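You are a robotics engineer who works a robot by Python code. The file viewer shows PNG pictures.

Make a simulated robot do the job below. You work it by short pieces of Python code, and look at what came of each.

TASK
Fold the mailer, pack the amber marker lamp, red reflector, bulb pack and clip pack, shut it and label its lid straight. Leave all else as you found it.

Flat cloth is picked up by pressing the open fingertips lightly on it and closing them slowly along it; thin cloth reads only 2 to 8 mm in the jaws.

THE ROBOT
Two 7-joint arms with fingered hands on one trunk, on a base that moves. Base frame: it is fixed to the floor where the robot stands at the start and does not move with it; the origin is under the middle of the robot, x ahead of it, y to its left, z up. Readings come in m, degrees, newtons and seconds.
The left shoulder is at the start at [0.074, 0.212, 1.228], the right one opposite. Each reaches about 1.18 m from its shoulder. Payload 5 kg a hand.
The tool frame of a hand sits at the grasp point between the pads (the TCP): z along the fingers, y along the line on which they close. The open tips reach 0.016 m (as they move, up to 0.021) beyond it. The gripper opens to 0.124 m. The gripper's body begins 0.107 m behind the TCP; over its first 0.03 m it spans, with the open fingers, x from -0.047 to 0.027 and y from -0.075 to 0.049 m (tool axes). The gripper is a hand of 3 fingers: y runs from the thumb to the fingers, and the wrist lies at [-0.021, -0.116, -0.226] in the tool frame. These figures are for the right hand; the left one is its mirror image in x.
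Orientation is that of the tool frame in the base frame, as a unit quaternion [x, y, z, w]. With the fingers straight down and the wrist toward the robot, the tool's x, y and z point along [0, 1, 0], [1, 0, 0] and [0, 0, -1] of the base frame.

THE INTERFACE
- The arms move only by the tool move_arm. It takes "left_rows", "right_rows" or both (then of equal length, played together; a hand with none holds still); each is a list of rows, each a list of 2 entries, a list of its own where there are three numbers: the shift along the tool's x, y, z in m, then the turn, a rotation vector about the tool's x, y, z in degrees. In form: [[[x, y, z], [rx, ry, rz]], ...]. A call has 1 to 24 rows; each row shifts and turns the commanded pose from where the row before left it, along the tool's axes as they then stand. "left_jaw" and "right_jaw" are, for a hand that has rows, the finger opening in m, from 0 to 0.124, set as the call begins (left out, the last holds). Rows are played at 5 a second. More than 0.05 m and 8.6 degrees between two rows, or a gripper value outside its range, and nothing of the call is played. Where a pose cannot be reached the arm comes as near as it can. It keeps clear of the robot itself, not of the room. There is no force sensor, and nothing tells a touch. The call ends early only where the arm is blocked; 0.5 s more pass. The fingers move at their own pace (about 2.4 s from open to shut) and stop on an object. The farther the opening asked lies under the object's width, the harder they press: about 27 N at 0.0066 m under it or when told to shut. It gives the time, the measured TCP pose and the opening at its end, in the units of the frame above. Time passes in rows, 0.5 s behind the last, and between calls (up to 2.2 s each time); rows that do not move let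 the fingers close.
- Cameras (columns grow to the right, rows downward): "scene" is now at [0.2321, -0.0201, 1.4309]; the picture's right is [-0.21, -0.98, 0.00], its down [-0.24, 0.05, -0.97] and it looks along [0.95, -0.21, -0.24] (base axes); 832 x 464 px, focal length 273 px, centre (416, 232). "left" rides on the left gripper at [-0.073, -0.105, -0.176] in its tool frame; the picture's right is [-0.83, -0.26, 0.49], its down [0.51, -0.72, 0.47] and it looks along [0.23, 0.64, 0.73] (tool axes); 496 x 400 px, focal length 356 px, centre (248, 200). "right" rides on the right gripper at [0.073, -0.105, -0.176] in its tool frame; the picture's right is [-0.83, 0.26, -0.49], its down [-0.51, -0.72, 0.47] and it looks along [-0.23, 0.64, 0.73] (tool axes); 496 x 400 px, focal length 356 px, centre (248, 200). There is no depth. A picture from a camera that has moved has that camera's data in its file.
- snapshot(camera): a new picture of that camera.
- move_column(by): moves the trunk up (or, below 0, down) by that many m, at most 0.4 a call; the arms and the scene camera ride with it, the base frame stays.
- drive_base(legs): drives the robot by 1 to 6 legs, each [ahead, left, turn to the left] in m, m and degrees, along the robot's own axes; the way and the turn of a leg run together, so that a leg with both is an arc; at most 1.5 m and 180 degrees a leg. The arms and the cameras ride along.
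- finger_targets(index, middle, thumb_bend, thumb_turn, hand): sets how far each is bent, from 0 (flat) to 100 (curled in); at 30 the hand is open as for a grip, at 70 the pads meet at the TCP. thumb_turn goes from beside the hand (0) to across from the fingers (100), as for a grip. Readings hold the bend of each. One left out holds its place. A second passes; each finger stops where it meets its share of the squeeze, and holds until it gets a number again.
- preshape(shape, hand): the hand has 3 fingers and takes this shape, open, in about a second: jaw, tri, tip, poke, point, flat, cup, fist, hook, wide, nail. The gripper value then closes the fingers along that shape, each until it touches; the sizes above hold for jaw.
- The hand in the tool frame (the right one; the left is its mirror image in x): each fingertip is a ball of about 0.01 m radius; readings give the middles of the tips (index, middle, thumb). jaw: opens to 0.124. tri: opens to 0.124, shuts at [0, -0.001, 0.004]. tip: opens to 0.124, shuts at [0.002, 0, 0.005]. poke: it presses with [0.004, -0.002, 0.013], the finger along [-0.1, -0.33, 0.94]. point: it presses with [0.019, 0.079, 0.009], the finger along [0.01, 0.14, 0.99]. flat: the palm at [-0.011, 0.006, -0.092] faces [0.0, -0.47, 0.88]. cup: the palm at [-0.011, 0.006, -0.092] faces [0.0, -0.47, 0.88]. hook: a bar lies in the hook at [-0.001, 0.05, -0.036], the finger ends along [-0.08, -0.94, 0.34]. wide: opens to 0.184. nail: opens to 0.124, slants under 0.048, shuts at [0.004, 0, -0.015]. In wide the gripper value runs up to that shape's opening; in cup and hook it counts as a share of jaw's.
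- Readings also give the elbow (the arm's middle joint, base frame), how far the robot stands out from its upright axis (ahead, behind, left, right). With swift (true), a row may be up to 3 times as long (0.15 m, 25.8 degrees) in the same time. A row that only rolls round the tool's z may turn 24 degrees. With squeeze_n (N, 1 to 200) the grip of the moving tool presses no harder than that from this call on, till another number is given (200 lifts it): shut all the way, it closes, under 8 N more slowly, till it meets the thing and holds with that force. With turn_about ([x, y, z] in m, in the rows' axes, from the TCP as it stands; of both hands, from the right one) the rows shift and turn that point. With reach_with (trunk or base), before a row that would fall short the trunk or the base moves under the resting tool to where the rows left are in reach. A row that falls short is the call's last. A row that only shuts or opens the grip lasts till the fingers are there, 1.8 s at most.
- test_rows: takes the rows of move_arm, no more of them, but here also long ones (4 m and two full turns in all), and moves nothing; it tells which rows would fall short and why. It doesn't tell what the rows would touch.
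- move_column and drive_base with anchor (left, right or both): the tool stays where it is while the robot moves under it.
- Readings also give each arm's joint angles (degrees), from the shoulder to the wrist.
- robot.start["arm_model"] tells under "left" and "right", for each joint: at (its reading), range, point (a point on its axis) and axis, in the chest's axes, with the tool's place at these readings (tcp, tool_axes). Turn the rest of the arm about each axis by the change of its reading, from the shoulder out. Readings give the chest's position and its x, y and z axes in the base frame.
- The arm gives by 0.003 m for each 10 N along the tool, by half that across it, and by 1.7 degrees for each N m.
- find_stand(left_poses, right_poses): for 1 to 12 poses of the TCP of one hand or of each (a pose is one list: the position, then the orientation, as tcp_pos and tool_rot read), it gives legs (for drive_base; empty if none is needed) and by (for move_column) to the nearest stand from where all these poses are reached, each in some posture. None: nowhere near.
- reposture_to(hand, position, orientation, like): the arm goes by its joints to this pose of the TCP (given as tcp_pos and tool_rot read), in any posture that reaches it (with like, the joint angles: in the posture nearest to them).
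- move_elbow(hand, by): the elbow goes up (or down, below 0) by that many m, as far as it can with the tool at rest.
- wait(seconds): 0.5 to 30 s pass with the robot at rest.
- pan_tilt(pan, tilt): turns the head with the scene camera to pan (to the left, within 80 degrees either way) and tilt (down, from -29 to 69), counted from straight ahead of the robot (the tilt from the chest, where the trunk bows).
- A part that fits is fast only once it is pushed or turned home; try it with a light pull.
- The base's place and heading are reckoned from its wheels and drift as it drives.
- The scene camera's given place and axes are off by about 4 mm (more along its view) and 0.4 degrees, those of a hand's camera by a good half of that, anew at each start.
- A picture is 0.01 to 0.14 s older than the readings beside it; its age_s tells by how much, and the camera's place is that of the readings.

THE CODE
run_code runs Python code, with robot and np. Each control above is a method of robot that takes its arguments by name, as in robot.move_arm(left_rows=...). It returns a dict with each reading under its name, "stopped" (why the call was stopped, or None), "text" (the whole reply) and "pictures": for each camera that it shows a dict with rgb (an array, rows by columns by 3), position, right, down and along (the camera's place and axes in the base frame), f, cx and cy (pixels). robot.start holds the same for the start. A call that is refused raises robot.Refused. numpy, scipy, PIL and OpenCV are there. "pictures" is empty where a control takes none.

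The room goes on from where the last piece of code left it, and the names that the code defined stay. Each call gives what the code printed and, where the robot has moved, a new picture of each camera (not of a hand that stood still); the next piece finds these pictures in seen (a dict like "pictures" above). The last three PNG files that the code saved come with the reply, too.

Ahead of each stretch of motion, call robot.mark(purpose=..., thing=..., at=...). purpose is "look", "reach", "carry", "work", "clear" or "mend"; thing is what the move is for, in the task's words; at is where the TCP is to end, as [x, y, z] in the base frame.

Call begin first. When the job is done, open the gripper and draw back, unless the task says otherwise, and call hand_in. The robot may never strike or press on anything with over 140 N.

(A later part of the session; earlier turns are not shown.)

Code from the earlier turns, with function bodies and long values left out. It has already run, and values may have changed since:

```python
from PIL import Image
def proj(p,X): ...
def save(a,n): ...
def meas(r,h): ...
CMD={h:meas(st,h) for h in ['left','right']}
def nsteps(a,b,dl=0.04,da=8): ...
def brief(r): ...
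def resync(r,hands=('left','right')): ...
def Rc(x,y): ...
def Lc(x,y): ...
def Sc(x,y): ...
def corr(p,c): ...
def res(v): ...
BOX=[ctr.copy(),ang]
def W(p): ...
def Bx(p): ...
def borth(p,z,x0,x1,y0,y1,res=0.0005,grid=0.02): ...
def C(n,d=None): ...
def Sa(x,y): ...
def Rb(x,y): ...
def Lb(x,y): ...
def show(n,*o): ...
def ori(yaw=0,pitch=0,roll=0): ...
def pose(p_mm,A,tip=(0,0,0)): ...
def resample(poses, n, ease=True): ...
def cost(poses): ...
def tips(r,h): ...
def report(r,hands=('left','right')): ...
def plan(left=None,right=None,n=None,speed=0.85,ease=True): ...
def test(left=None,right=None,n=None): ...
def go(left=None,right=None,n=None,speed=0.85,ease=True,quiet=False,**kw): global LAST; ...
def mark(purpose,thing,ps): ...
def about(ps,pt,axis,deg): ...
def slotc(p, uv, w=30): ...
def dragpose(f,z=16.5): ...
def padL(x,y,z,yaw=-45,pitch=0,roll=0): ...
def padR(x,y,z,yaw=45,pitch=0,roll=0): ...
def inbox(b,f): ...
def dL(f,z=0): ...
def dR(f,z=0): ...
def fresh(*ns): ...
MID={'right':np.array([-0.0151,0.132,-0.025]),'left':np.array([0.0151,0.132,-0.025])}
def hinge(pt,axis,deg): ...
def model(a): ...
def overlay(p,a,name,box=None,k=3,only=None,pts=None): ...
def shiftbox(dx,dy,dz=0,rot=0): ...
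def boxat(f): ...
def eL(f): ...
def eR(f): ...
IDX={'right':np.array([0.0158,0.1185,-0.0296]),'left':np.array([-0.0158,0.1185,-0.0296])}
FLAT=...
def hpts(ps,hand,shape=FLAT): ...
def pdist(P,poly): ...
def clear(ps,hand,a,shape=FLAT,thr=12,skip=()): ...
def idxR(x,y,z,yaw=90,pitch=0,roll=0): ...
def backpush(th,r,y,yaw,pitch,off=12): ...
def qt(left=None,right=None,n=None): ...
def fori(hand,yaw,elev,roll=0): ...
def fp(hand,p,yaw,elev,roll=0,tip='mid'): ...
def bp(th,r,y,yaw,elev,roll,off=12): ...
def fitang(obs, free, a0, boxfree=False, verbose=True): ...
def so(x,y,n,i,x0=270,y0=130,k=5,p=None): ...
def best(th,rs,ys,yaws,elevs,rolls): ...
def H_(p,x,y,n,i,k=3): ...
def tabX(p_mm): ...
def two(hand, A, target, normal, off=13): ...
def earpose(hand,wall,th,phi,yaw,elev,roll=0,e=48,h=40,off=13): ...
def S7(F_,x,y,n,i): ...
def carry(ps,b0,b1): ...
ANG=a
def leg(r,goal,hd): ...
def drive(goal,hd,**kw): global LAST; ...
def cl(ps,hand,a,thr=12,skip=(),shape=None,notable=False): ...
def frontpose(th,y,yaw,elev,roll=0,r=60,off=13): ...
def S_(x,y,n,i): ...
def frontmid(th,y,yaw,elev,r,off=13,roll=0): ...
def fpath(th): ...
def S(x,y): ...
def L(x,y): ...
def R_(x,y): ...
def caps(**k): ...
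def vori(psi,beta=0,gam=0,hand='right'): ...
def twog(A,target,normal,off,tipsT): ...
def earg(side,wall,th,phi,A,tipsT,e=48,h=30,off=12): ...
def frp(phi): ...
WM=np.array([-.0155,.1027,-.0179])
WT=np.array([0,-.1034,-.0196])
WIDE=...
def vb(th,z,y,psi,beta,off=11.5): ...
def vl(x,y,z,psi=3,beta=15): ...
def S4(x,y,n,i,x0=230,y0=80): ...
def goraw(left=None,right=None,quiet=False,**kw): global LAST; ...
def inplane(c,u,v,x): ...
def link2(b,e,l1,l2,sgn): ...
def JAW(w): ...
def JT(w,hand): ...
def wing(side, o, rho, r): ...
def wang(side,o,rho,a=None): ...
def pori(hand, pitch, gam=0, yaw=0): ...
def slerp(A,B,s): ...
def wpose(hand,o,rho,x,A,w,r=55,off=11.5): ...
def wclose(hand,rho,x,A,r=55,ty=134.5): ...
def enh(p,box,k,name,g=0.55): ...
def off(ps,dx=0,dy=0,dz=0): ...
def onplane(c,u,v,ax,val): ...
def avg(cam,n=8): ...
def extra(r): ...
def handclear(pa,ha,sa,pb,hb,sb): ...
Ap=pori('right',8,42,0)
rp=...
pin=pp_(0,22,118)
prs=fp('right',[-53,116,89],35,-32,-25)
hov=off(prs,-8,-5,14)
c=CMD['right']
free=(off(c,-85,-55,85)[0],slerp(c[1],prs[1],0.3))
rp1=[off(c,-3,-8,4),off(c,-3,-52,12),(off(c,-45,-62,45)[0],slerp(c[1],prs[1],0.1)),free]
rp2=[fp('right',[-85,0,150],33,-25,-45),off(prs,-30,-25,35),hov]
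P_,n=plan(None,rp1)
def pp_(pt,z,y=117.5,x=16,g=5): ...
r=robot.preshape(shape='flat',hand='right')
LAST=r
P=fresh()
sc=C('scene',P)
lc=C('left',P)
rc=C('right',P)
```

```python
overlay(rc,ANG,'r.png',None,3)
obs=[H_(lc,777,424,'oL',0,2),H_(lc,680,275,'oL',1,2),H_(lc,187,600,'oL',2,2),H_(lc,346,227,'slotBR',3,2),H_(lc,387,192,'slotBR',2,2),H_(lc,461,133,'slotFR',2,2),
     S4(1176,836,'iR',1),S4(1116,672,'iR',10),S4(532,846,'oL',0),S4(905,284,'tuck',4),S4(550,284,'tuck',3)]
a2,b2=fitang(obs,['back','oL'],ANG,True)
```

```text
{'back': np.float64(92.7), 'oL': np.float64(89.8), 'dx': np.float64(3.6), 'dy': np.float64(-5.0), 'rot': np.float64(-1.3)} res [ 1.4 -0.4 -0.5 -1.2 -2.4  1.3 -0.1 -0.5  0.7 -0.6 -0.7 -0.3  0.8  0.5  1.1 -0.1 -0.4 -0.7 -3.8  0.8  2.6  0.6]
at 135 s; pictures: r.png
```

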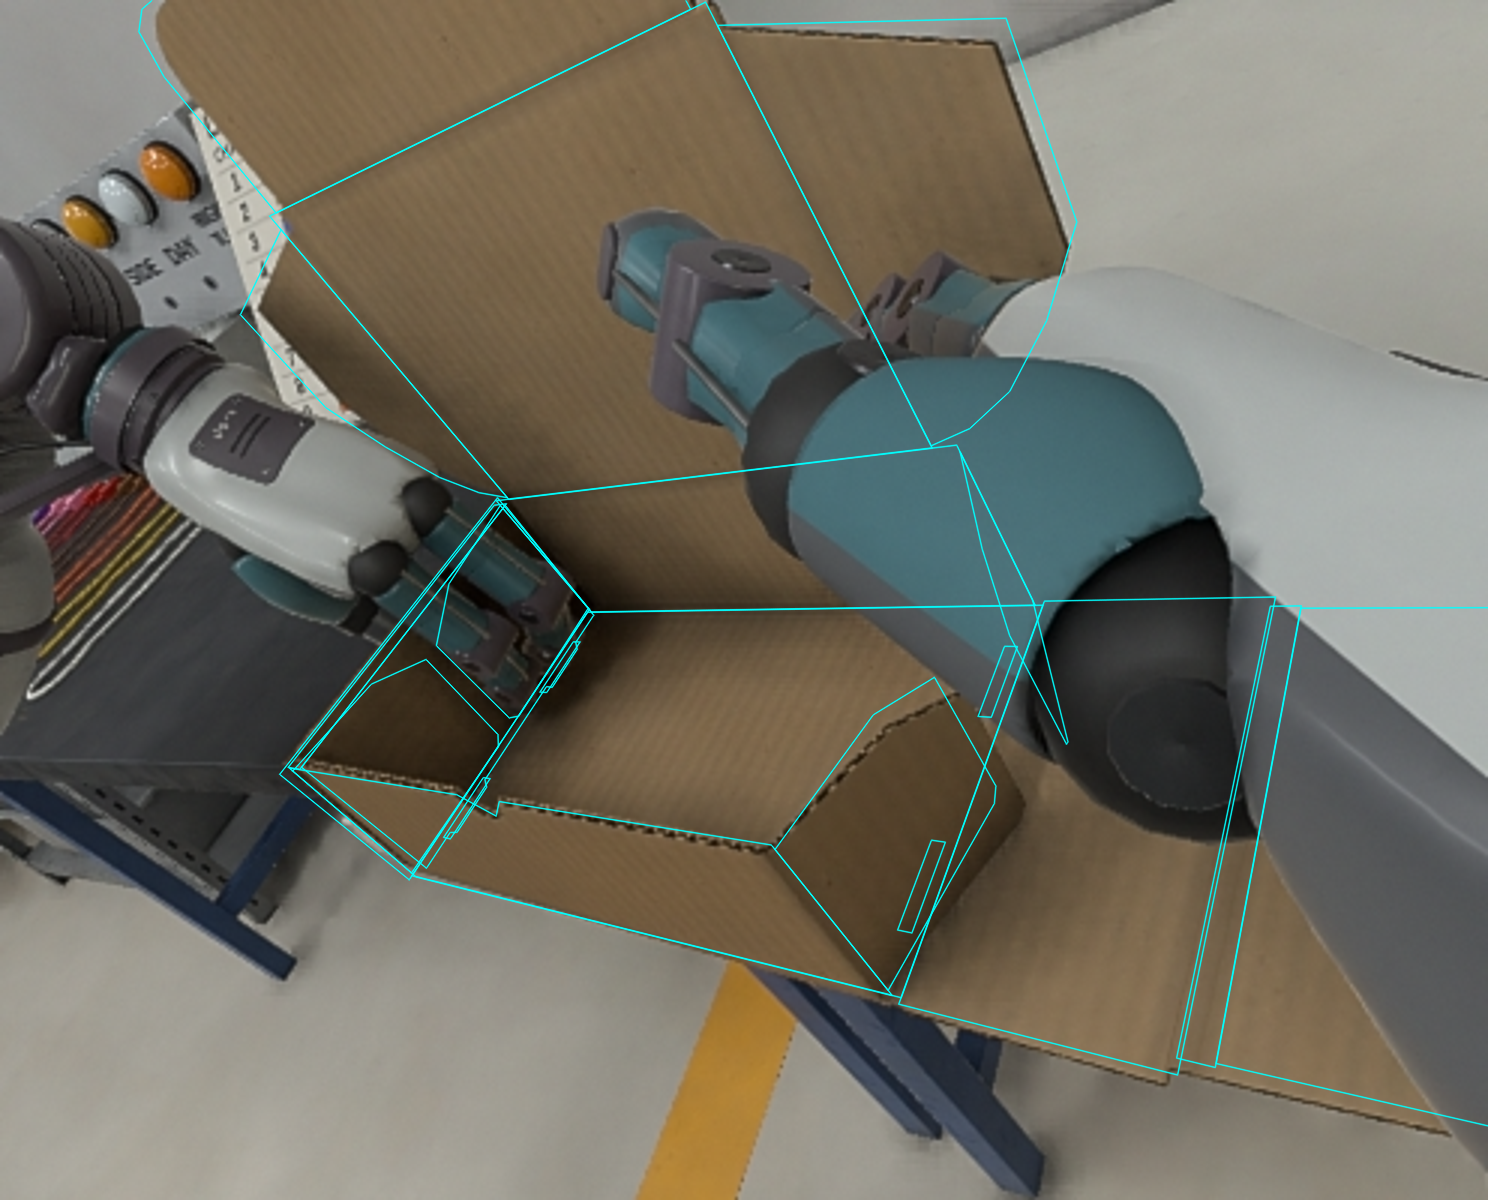

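```python
BOX[:]=b2;ANG.update(eFR=70,dR=5);EDGE=-48
prs=fp('right',[-44,117,89],38,-32,-25);hov=off(prs,-3,-2,12)
print(handclear(prs,'right',FLAT,meas(LAST,'left'),'left',JAW(12)),handclear(hov,'right',FLAT,meas(LAST,'left'),'left',JAW(12)))
rp2=[fp('right',[-70,0,150],33,-25,-45),off(prs,-30,-25,32),hov]
print(qt(right=rp2))
mark('reach','mailer left side wall top',prs)
r=go(right=rp2,n=9)
P=fresh();sc=C('scene',P);lc=C('left',P);rc=C('right',P)
overlay(lc,ANG,'l.png',None,3,only=('oL','sL','front'),pts=[[-44,117,79]])
overlay(rc,ANG,'r.png',None,3,only=('sL',),pts=[[-44,117,79]])
```

```text
[(18, 'mid', 'palmB'), (29, 'mid', 'idx0'), (32, 'mid', 'th0')] [(16, 'mid', 'palmB'), (29, 'mid', 'idx0'), (32, 'mid', 'th0')]
(10, 'ok')
rows 9
t 137.2 stopped None
right tcp [-177.    79.3   97.7] err [-0.5  3.   0.6] [-0.2  0.   0.2] w 0.0 flat [0.0, 0.0, 70.0, 0.0]
   tips [[-69.2, 136.2, 119.5], [-48.9, 117.7, 101.1], [-120.8, 136.7, 162.9]] tool [[0.0156, 0.1189, -0.0308], [-0.0145, 0.1308, -0.0239], [0.051, 0.0686, -0.0582]]
   q [70.8, 28.9, -52.8, 128.9, 47.2, -86.1, 57.0] elb [0.5381, -0.0757, 0.9248]
at 137 s; pictures: scene, right, l.png, r.png
```

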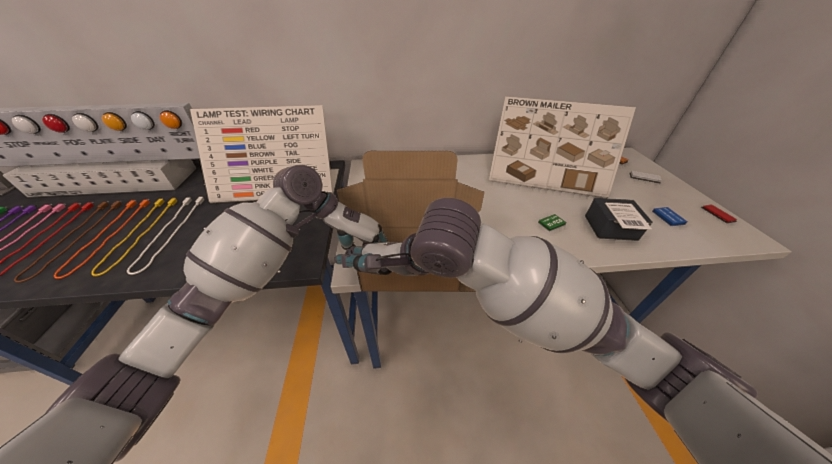

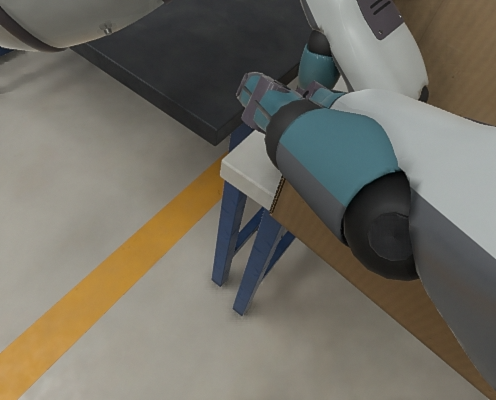

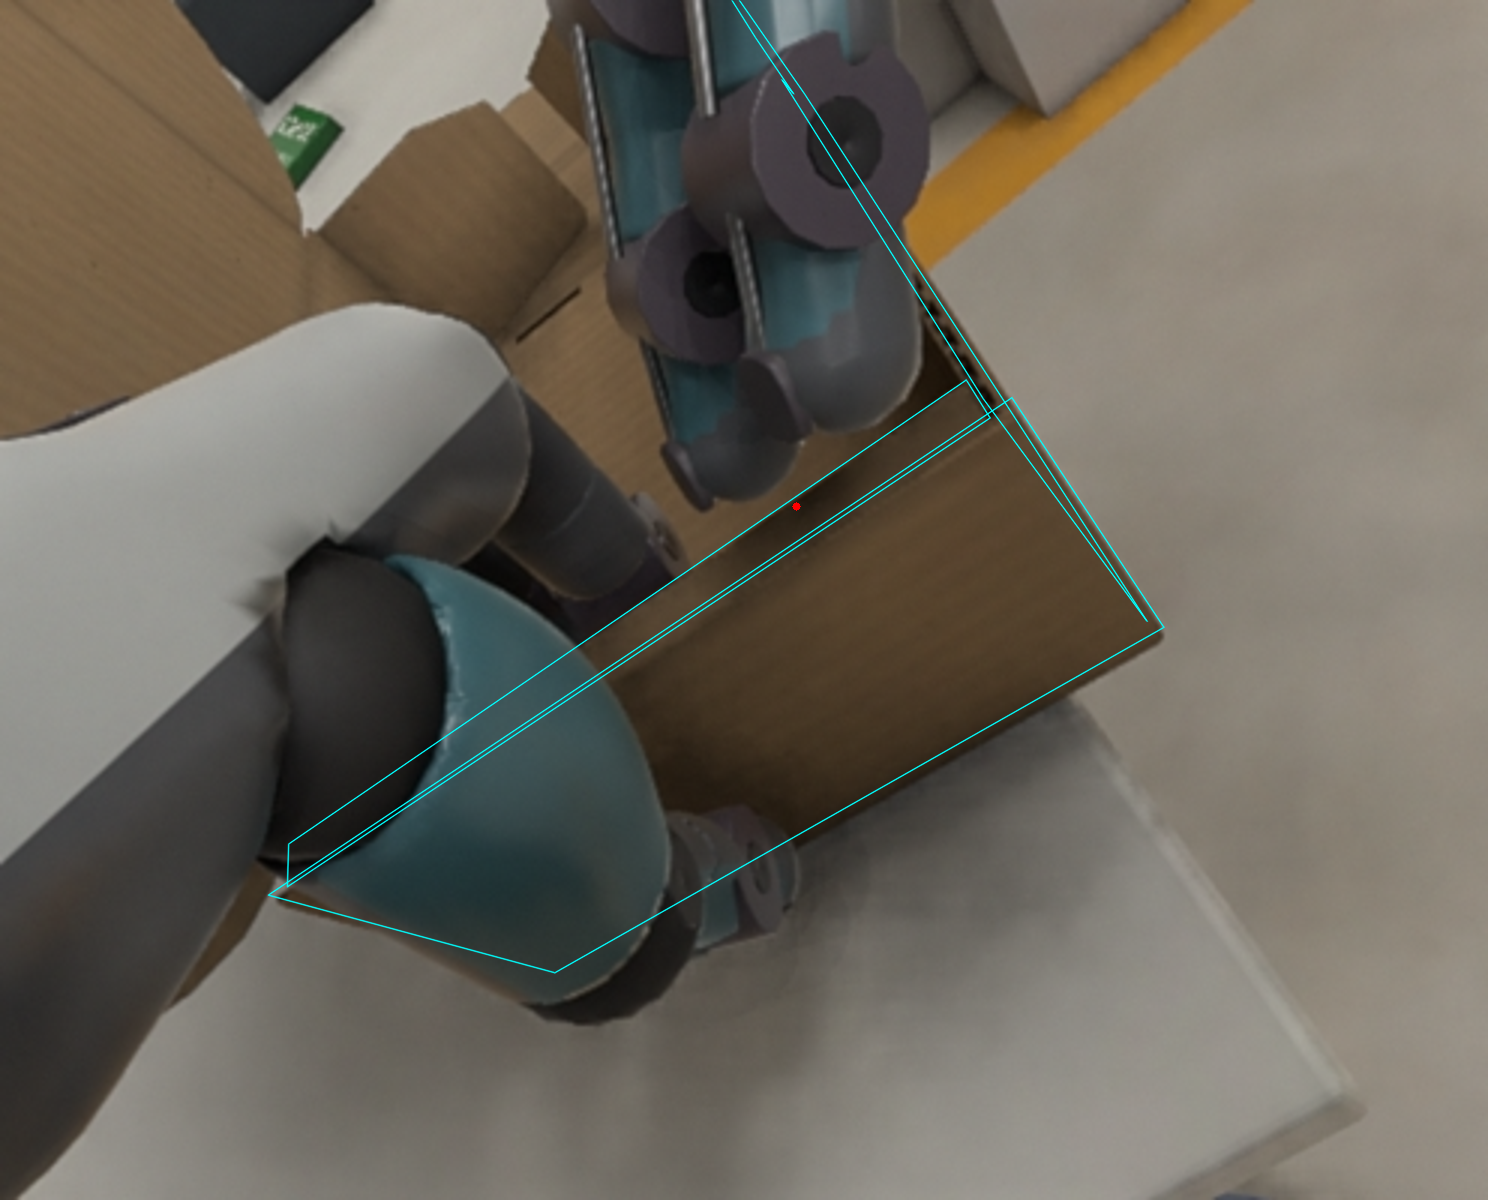

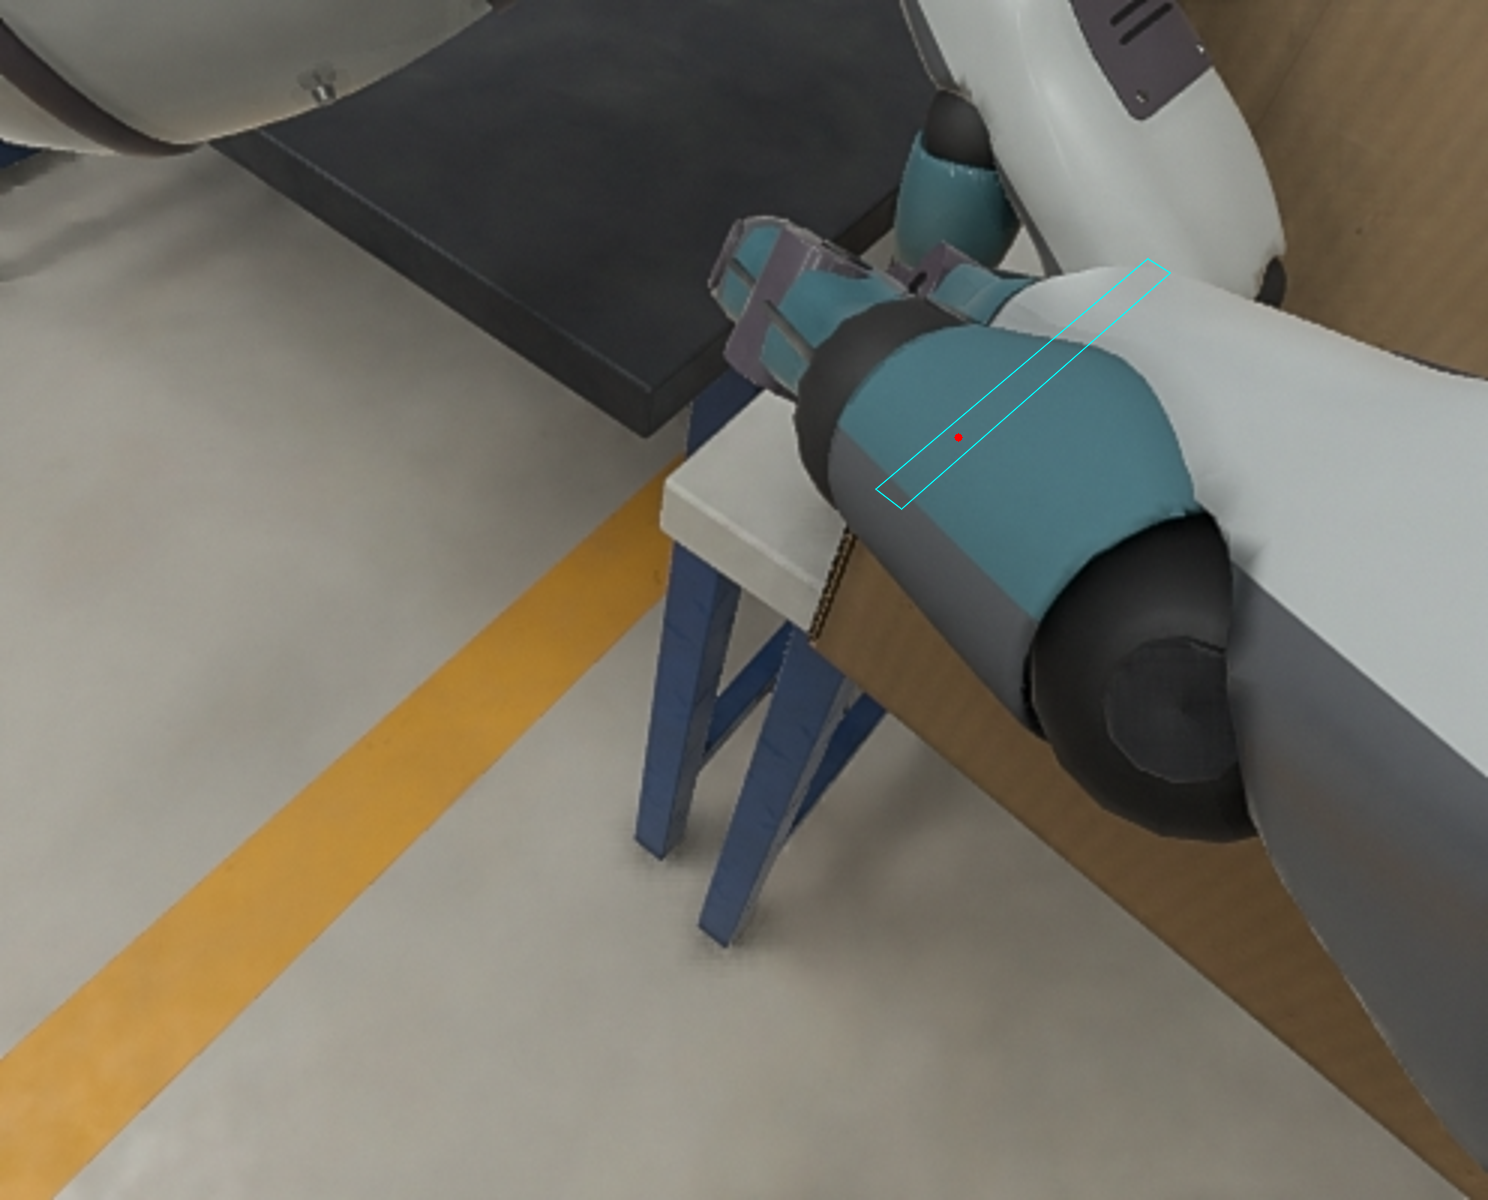

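```python
T=tips(LAST,'right');print(T.round(1),[ (proj(lc,W(t/1000))*3).round() for t in T[:2]])
print(onplane(lc,742/3,447/3,2,101),onplane(lc,742/3,447/3,0,-48.9),Bx(lc['position'])*1000)
for n,(x,y) in dict(inner_top=(800,490),outer_top=(830,535),corner=(965,385)).items(): print(n,onplane(lc,x/3,y/3,2,78.5))
print(tips(LAST,'left'))
```

```text
[[ -69.2  136.2  119.5]
 [ -48.9  117.7  101.1]
 [-120.8  136.7  162.9]] [array([840., 312.]), array([743., 410.])]
[-46.9 123.6 101. ] [-48.9 130.2 106.8] [-79.13927513 229.1703864  193.45678588]
inner_top [-45.4 114.   78.5]
outer_top [-47.  125.2  78.5]
corner [-74.5 115.3  78.5]
[[  1.56587883 108.62785663  18.57973314]
 [ 26.31897262 107.65435977  22.87236074]
 [  9.54470449 131.30265603  20.60255627]]
at 137 s; pictures: none, as the robot has not moved
```

```python
def prz(z,y=110.5): return fp('right',[-44,y,z],38,-32,-25)
mark('work','mailer left tabs',prz(70))
lc0=avg('left',2)
r=goraw(right=[prz(95),prz(88),prz(80),prz(72),prz(64),prz(62)]);print(extra(r))
lc=avg('left',2)
im=np.hstack([np.array(Image.fromarray(c_['rgb']).crop((220,100,370,220)).resize((750,600),Image.BICUBIC)) for c_ in (lc0,lc)]);save(im,'l.png')
```

```text
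t 138.9 stopped None
left tcp [ 10.8 125.8  22.3] err [1.2 3.1 0.3] [ 0.  -0.2 -0.1] w 0.0122 wide [69.0, 68.0, 69.0, 100.0]
   tips [[2.7, 110.8, 18.6], [27.1, 111.3, 21.7], [11.4, 134.8, 20.6]] tool [[-0.0088, 0.0148, 0.003], [0.0158, 0.0149, 0.0019], [0.0006, -0.0089, 0.0018]]
   q [66.2, 31.8, -30.5, 96.1, 74.8, -87.6, -53.5] elb [0.4469, 0.7841, 0.9146]
right tcp [-173.3   75.5   63.4] err [0.2 3.6 5.3] [-2.7 -0.2 -0.6] w 0.0 flat [0.0, 0.0, 70.0, 0.0]
   tips [[-66.5, 131.8, 90.9], [-40.6, 115.7, 78.9], [-119.8, 131.6, 131.9]] tool [[0.0156, 0.1189, -0.0308], [-0.0124, 0.1357, -0.0297], [0.051, 0.0686, -0.0582]]
   q [66.9, 30.8, -53.9, 128.6, 42.2, -80.8, 54.8] elb [0.5111, -0.0898, 0.9103]
[]
at 139 s; pictures: scene, right, l.png
```

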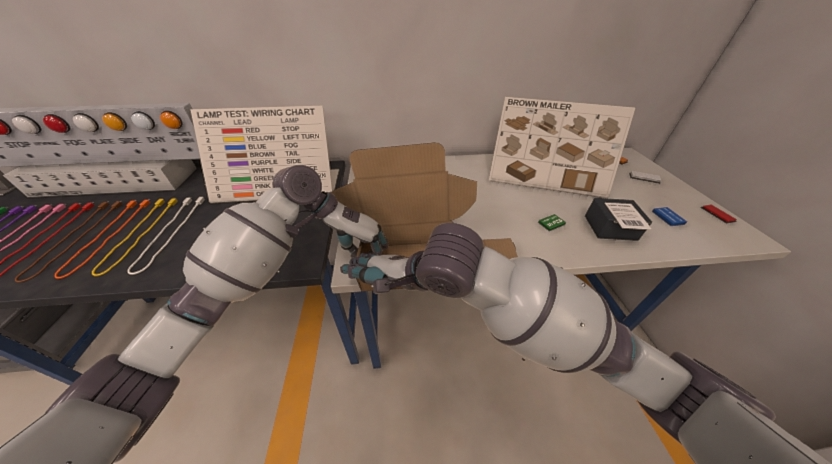

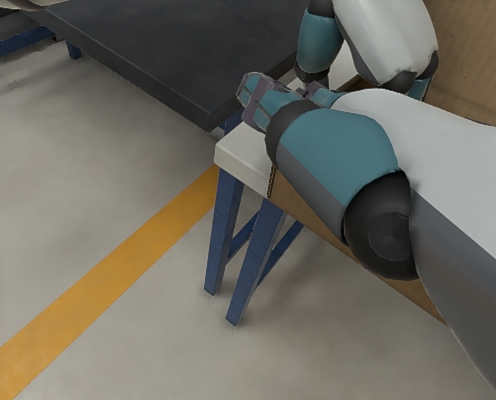

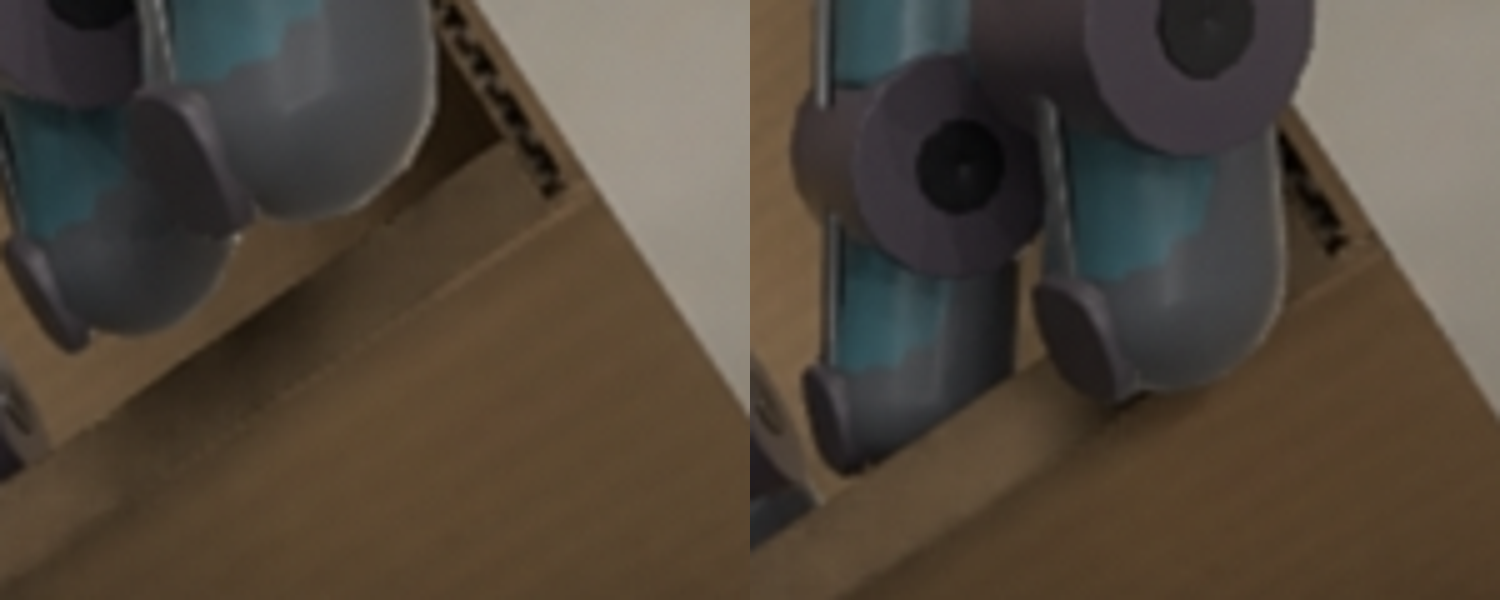

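```python
mark('mend','mailer left side wall top',prz(98,116))
r=goraw(right=[prz(72,108),prz(84,107),prz(95,109),prz(99,114),prz(98,116)]);print(extra(r))
P=fresh();sc=C('scene',P);lc=C('left',P);rc=C('right',P)
overlay(sc,ANG,'s.png',(230,80,600,330),4)
overlay(lc,ANG,'l.png',None,3,only=('oL','sL','front'),pts=[[-44,117,79],tips(LAST,'right')[1],tips(LAST,'right')[0]])
```

```text
t 140.2 stopped None
left tcp [ 10.2 124.   22.9] err [0.6 1.2 0.9] [ 0.1 -0.2  0.1] w 0.0128 wide [68.0, 68.0, 69.0, 100.0]
   tips [[2.0, 109.0, 19.1], [26.7, 107.9, 22.6], [10.7, 132.3, 20.5]] tool [[-0.0088, 0.0148, 0.003], [0.0161, 0.0164, 0.0016], [0.0005, -0.0083, 0.0025]]
   q [66.2, 31.7, -30.7, 96.1, 74.7, -87.6, -53.5] elb [0.4476, 0.7864, 0.9192]
right tcp [-174.7   80.3   94.5] err [-1.3  2.9  0.4] [ 0.  -0.1  0.1] w 0.0 flat [0.0, 0.0, 70.0, 0.0]
   tips [[-67.1, 137.6, 116.0], [-46.2, 118.5, 97.4], [-118.6, 138.0, 159.4]] tool [[0.0156, 0.1189, -0.0308], [-0.0153, 0.1311, -0.024], [0.051, 0.0686, -0.0582]]
   q [70.7, 28.9, -53.1, 128.4, 47.1, -85.7, 56.7] elb [0.5362, -0.076, 0.9273]
[]
at 140 s; pictures: scene, right, s.png, l.png
```

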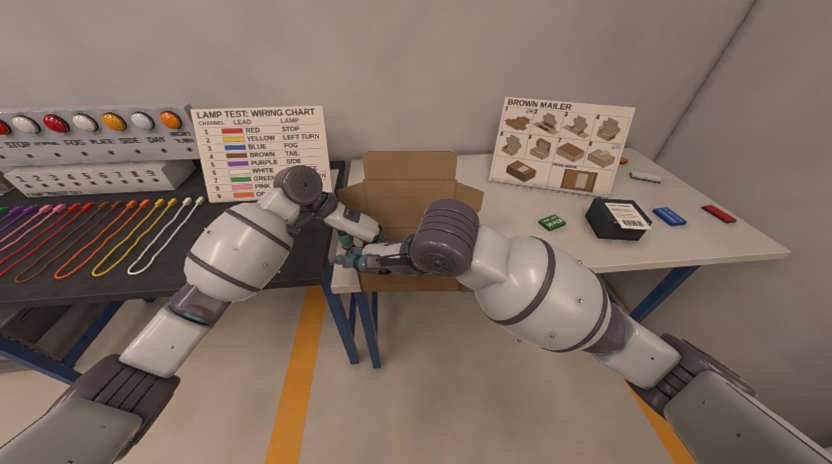

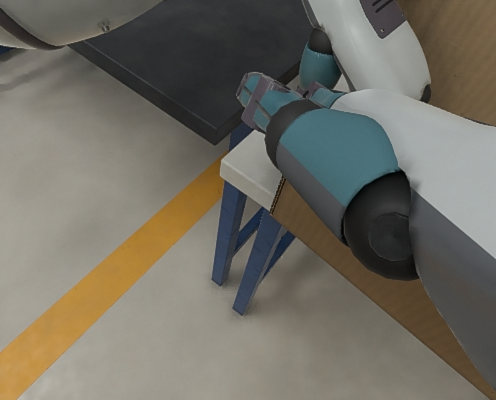

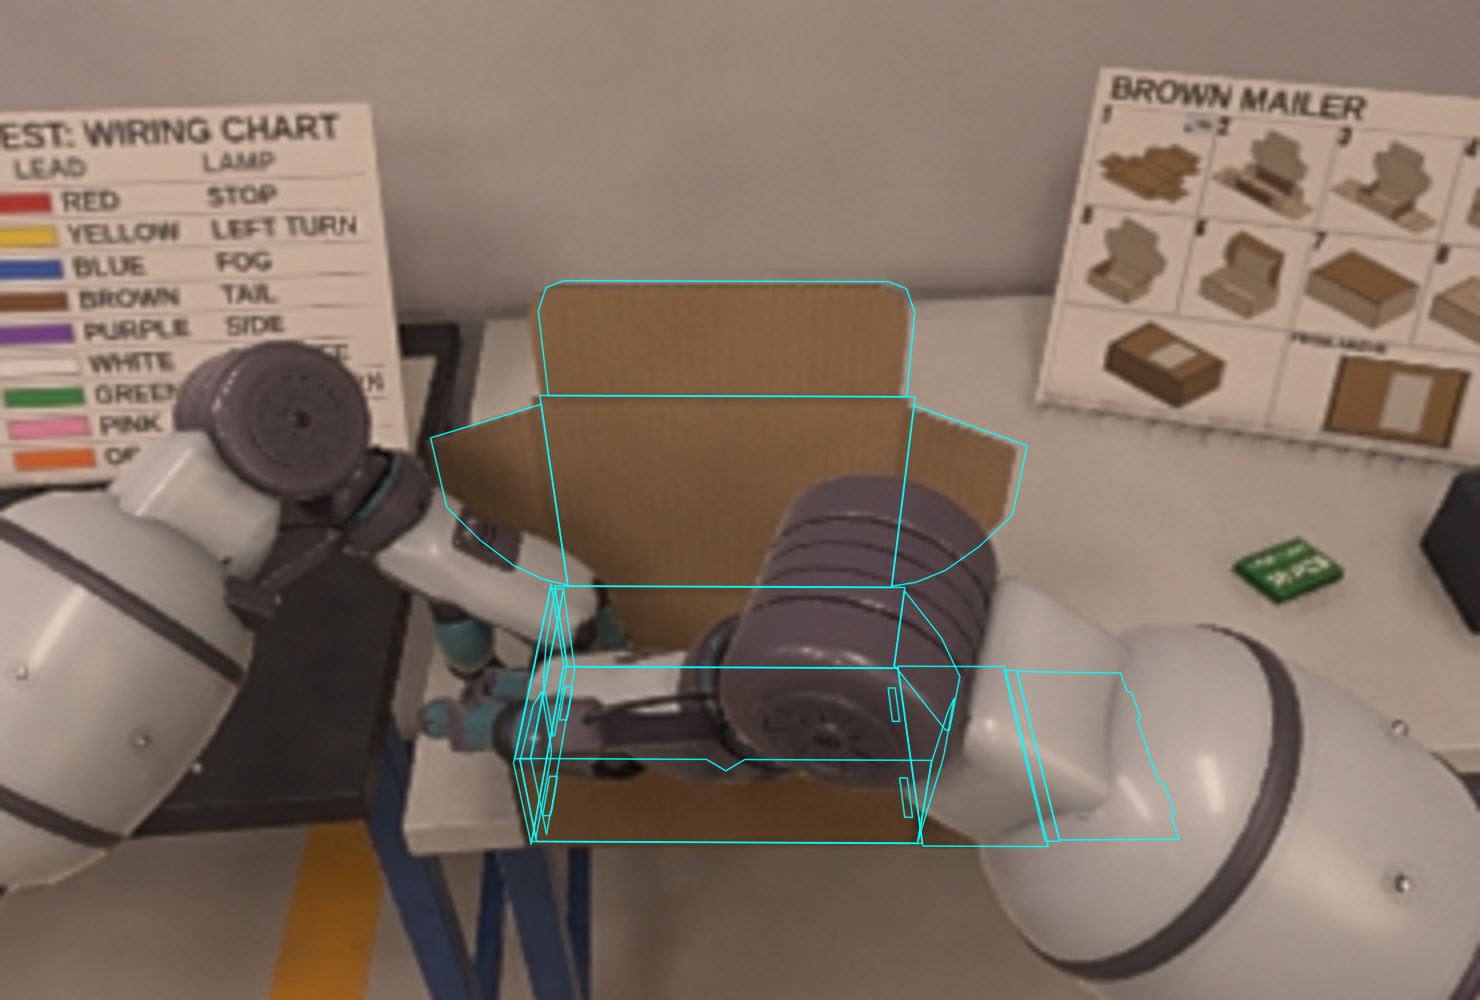

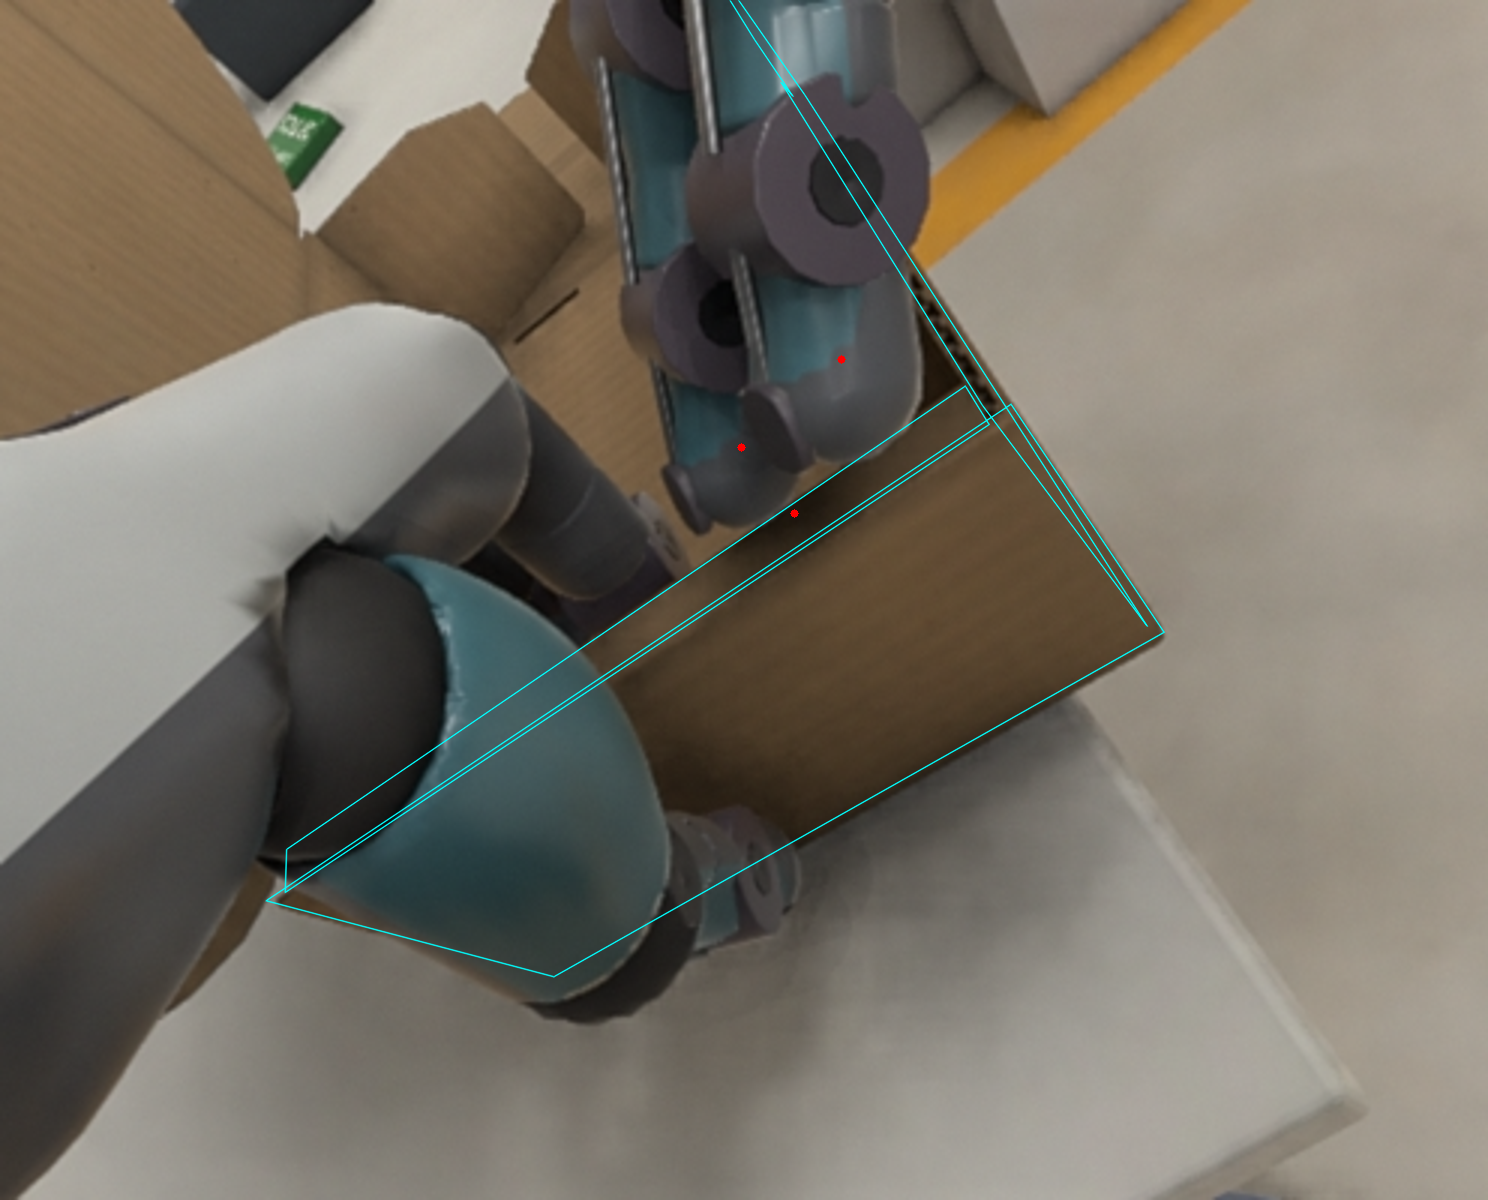

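```python
def prz(z,y,x=-44): return fp('right',[x,y,z],38,-32,-25)
mark('work','mailer left tabs',prz(70,113))
lc0=avg('left',2)
r=goraw(right=[prz(92,117),prz(86,116.5),prz(80,115,-45),prz(74,113.5,-46)],quiet=True);report(r,['right']);print(extra(r))
lc=avg('left',2);sc=C('scene',fresh('scene'))
im=np.hstack([np.array(Image.fromarray(c_['rgb']).crop((220,100,370,220)).resize((750,600),Image.BICUBIC)) for c_ in (lc0,lc)]);save(im,'l.png')
```

```text
t 141.5 stopped None
right tcp [-175.7   79.1   75.4] err [-0.2  4.2  5.3] [-1.8 -0.3 -0.8] w 0.0 flat [0.0, 0.0, 70.0, 0.0]
   tips [[-69.1, 136.5, 101.2], [-44.1, 120.9, 88.8], [-122.0, 136.1, 142.9]] tool [[0.0156, 0.1189, -0.0308], [-0.0119, 0.1351, -0.0292], [0.051, 0.0686, -0.0582]]
   q [68.3, 30.0, -53.9, 128.7, 43.9, -82.5, 55.3] elb [0.5236, -0.0841, 0.9166]
[]
at 141 s; pictures: scene, right, l.png
```

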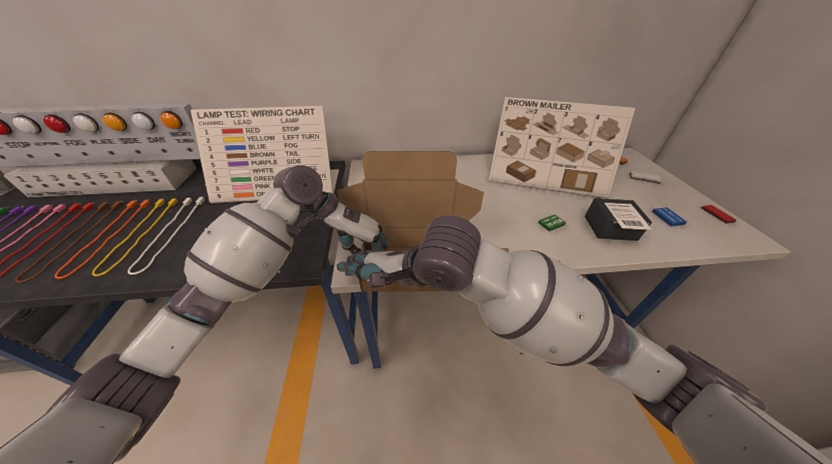

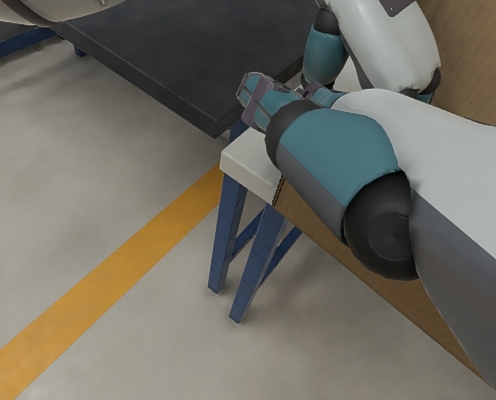

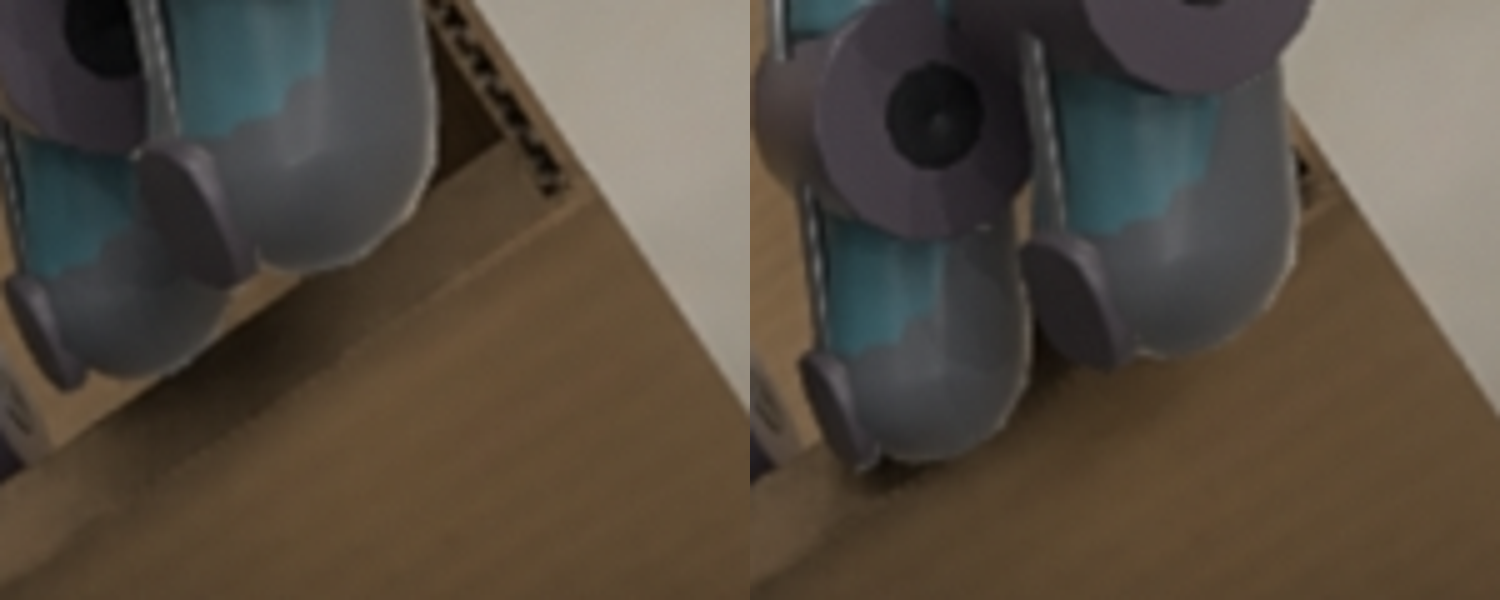

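```python
r=goraw(right=[prz(67,112,-47.5),prz(60,110.5,-49),prz(54,109.5,-50),prz(52,109,-50)],quiet=True);report(r,['right']);print(extra(r))
lc0=avg('left',2)
r=goraw(left=[CMD['left']]*4,left_jaw=0.04);print(extra(r))
lc=avg('left',2);P=fresh();sc=C('scene',P);rc=C('right',P)
im=np.hstack([np.array(Image.fromarray(c_['rgb']).crop((170,100,370,320)).resize((700,770),Image.BICUBIC)) for c_ in (lc0,lc)]);save(im,'l.png')
```

```text
t 142.8 stopped None
right tcp [-177.8   74.2   60.4] err [ 1.7  3.8 12.3] [-4.9 -0.9 -3.2] w 0.0 flat [0.0, 0.0, 70.0, 0.0]
   tips [[-74.2, 133.1, 94.0], [-45.9, 119.9, 88.2], [-129.5, 130.8, 132.2]] tool [[0.0156, 0.1189, -0.0308], [-0.0097, 0.1378, -0.0341], [0.051, 0.0686, -0.0582]]
   q [65.7, 31.9, -54.4, 129.8, 40.3, -78.1, 53.1] elb [0.5061, -0.1008, 0.9089]
[]
t 145.7 stopped None
left tcp [  9.6 123.9  22. ] err [-0.   1.2  0. ] [ 0.  -0.1  0.1] w 0.0421 wide [57.0, 57.0, 56.0, 100.0]
   tips [[3.2, 93.9, 16.2], [27.5, 94.2, 17.9], [8.6, 155.0, 18.8]] tool [[-0.0075, 0.0299, 0.0052], [0.0169, 0.0301, 0.0056], [-0.0006, -0.0311, 0.0032]]
   q [66.1, 31.6, -30.7, 95.9, 74.6, -87.4, -53.7] elb [0.4451, 0.7858, 0.9195]
right tcp [-175.8   73.1   64.8] err [ 3.7  2.8 16.7] [-6.7 -1.2 -3.4] w 0.0 flat [0.0, 1.0, 70.0, 0.0]
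   tips [[-72.9, 130.9, 102.1], [-51.2, 112.3, 83.8], [-129.4, 128.7, 138.7]] tool [[0.0156, 0.1189, -0.0308], [-0.0157, 0.1292, -0.0224], [0.051, 0.0686, -0.0582]]
   q [65.4, 32.2, -54.2, 130.7, 38.4, -77.3, 53.4] elb [0.501, -0.1024, 0.9074]
[]
at 146 s; pictures: scene, right, left, l.png
```

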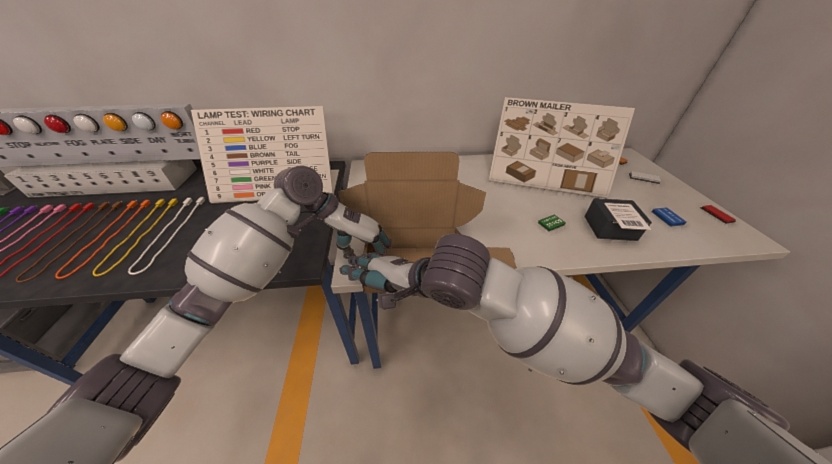

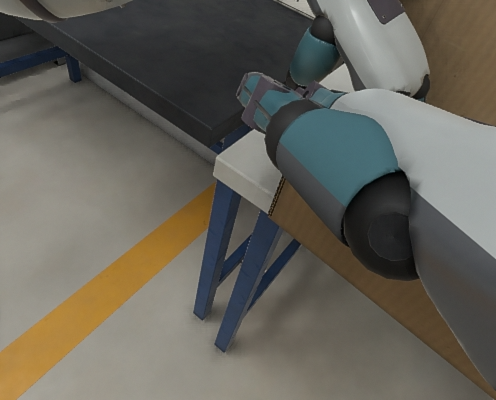

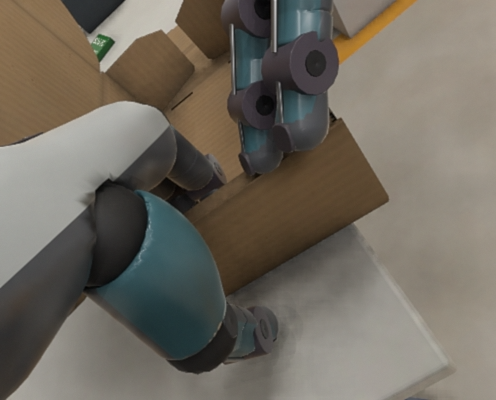

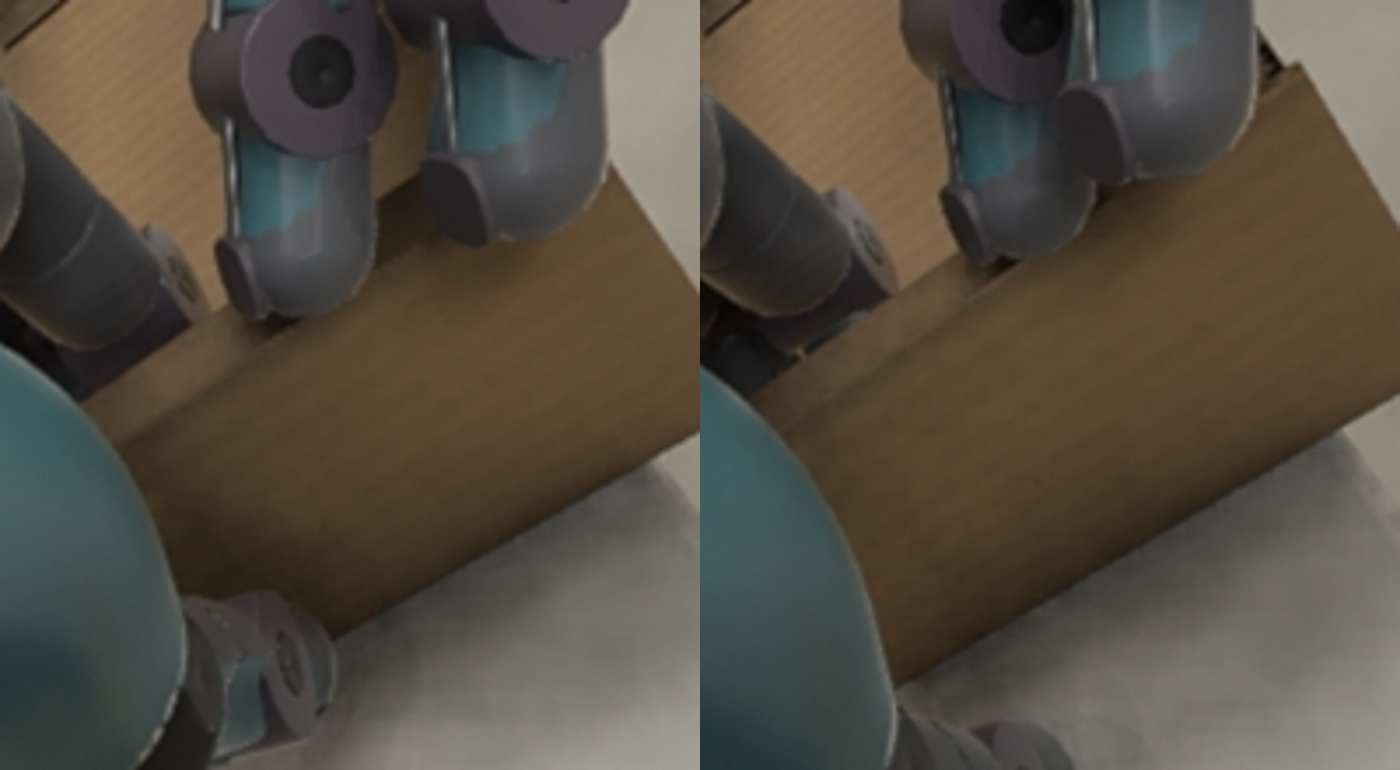

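```python
mark('clear','mailer left side wall',prz(125,95,-62))
r=goraw(right=[prz(62,108.5,-50),prz(74,109,-49),prz(88,109,-50),prz(104,106,-53),prz(122,96,-62)]);print(extra(r))
lc=avg('left',3);P=fresh();sc=avg('scene',4);rc=C('right',P)
enh(lc,(150,80,400,330),4,'l.png',0.8)
enh(sc,(320,200,440,300),10,'s.png',0.7)
```

```text
t 147.2 stopped None
left tcp [ 12.1 123.2  21.7] err [ 2.5  0.5 -0.3] [ 0.  -0.1  0.1] w 0.0419 wide [57.0, 57.0, 56.0, 100.0]
   tips [[5.8, 93.2, 15.9], [30.1, 93.5, 17.6], [11.2, 154.3, 18.5]] tool [[-0.0075, 0.0299, 0.0052], [0.0169, 0.0301, 0.0056], [-0.0006, -0.0311, 0.0032]]
   q [66.2, 31.6, -30.7, 96.0, 74.6, -87.5, -53.6] elb [0.4463, 0.7857, 0.9193]
right tcp [-191.9   60.3  117.8] err [-0.4  3.  -0.3] [-0.2 -0.   0. ] w 0.0 flat [0.0, 4.0, 73.0, 6.0]
   tips [[-84.2, 117.5, 139.7], [-69.7, 97.2, 116.1], [-135.8, 117.8, 183.0]] tool [[0.0156, 0.1189, -0.0308], [-0.0157, 0.1253, -0.0182], [0.051, 0.0686, -0.0582]]
   q [71.4, 31.0, -51.0, 132.5, 49.8, -87.9, 58.3] elb [0.5362, -0.0924, 0.9354]
[]
at 147 s; pictures: scene, right, l.png, s.png
```

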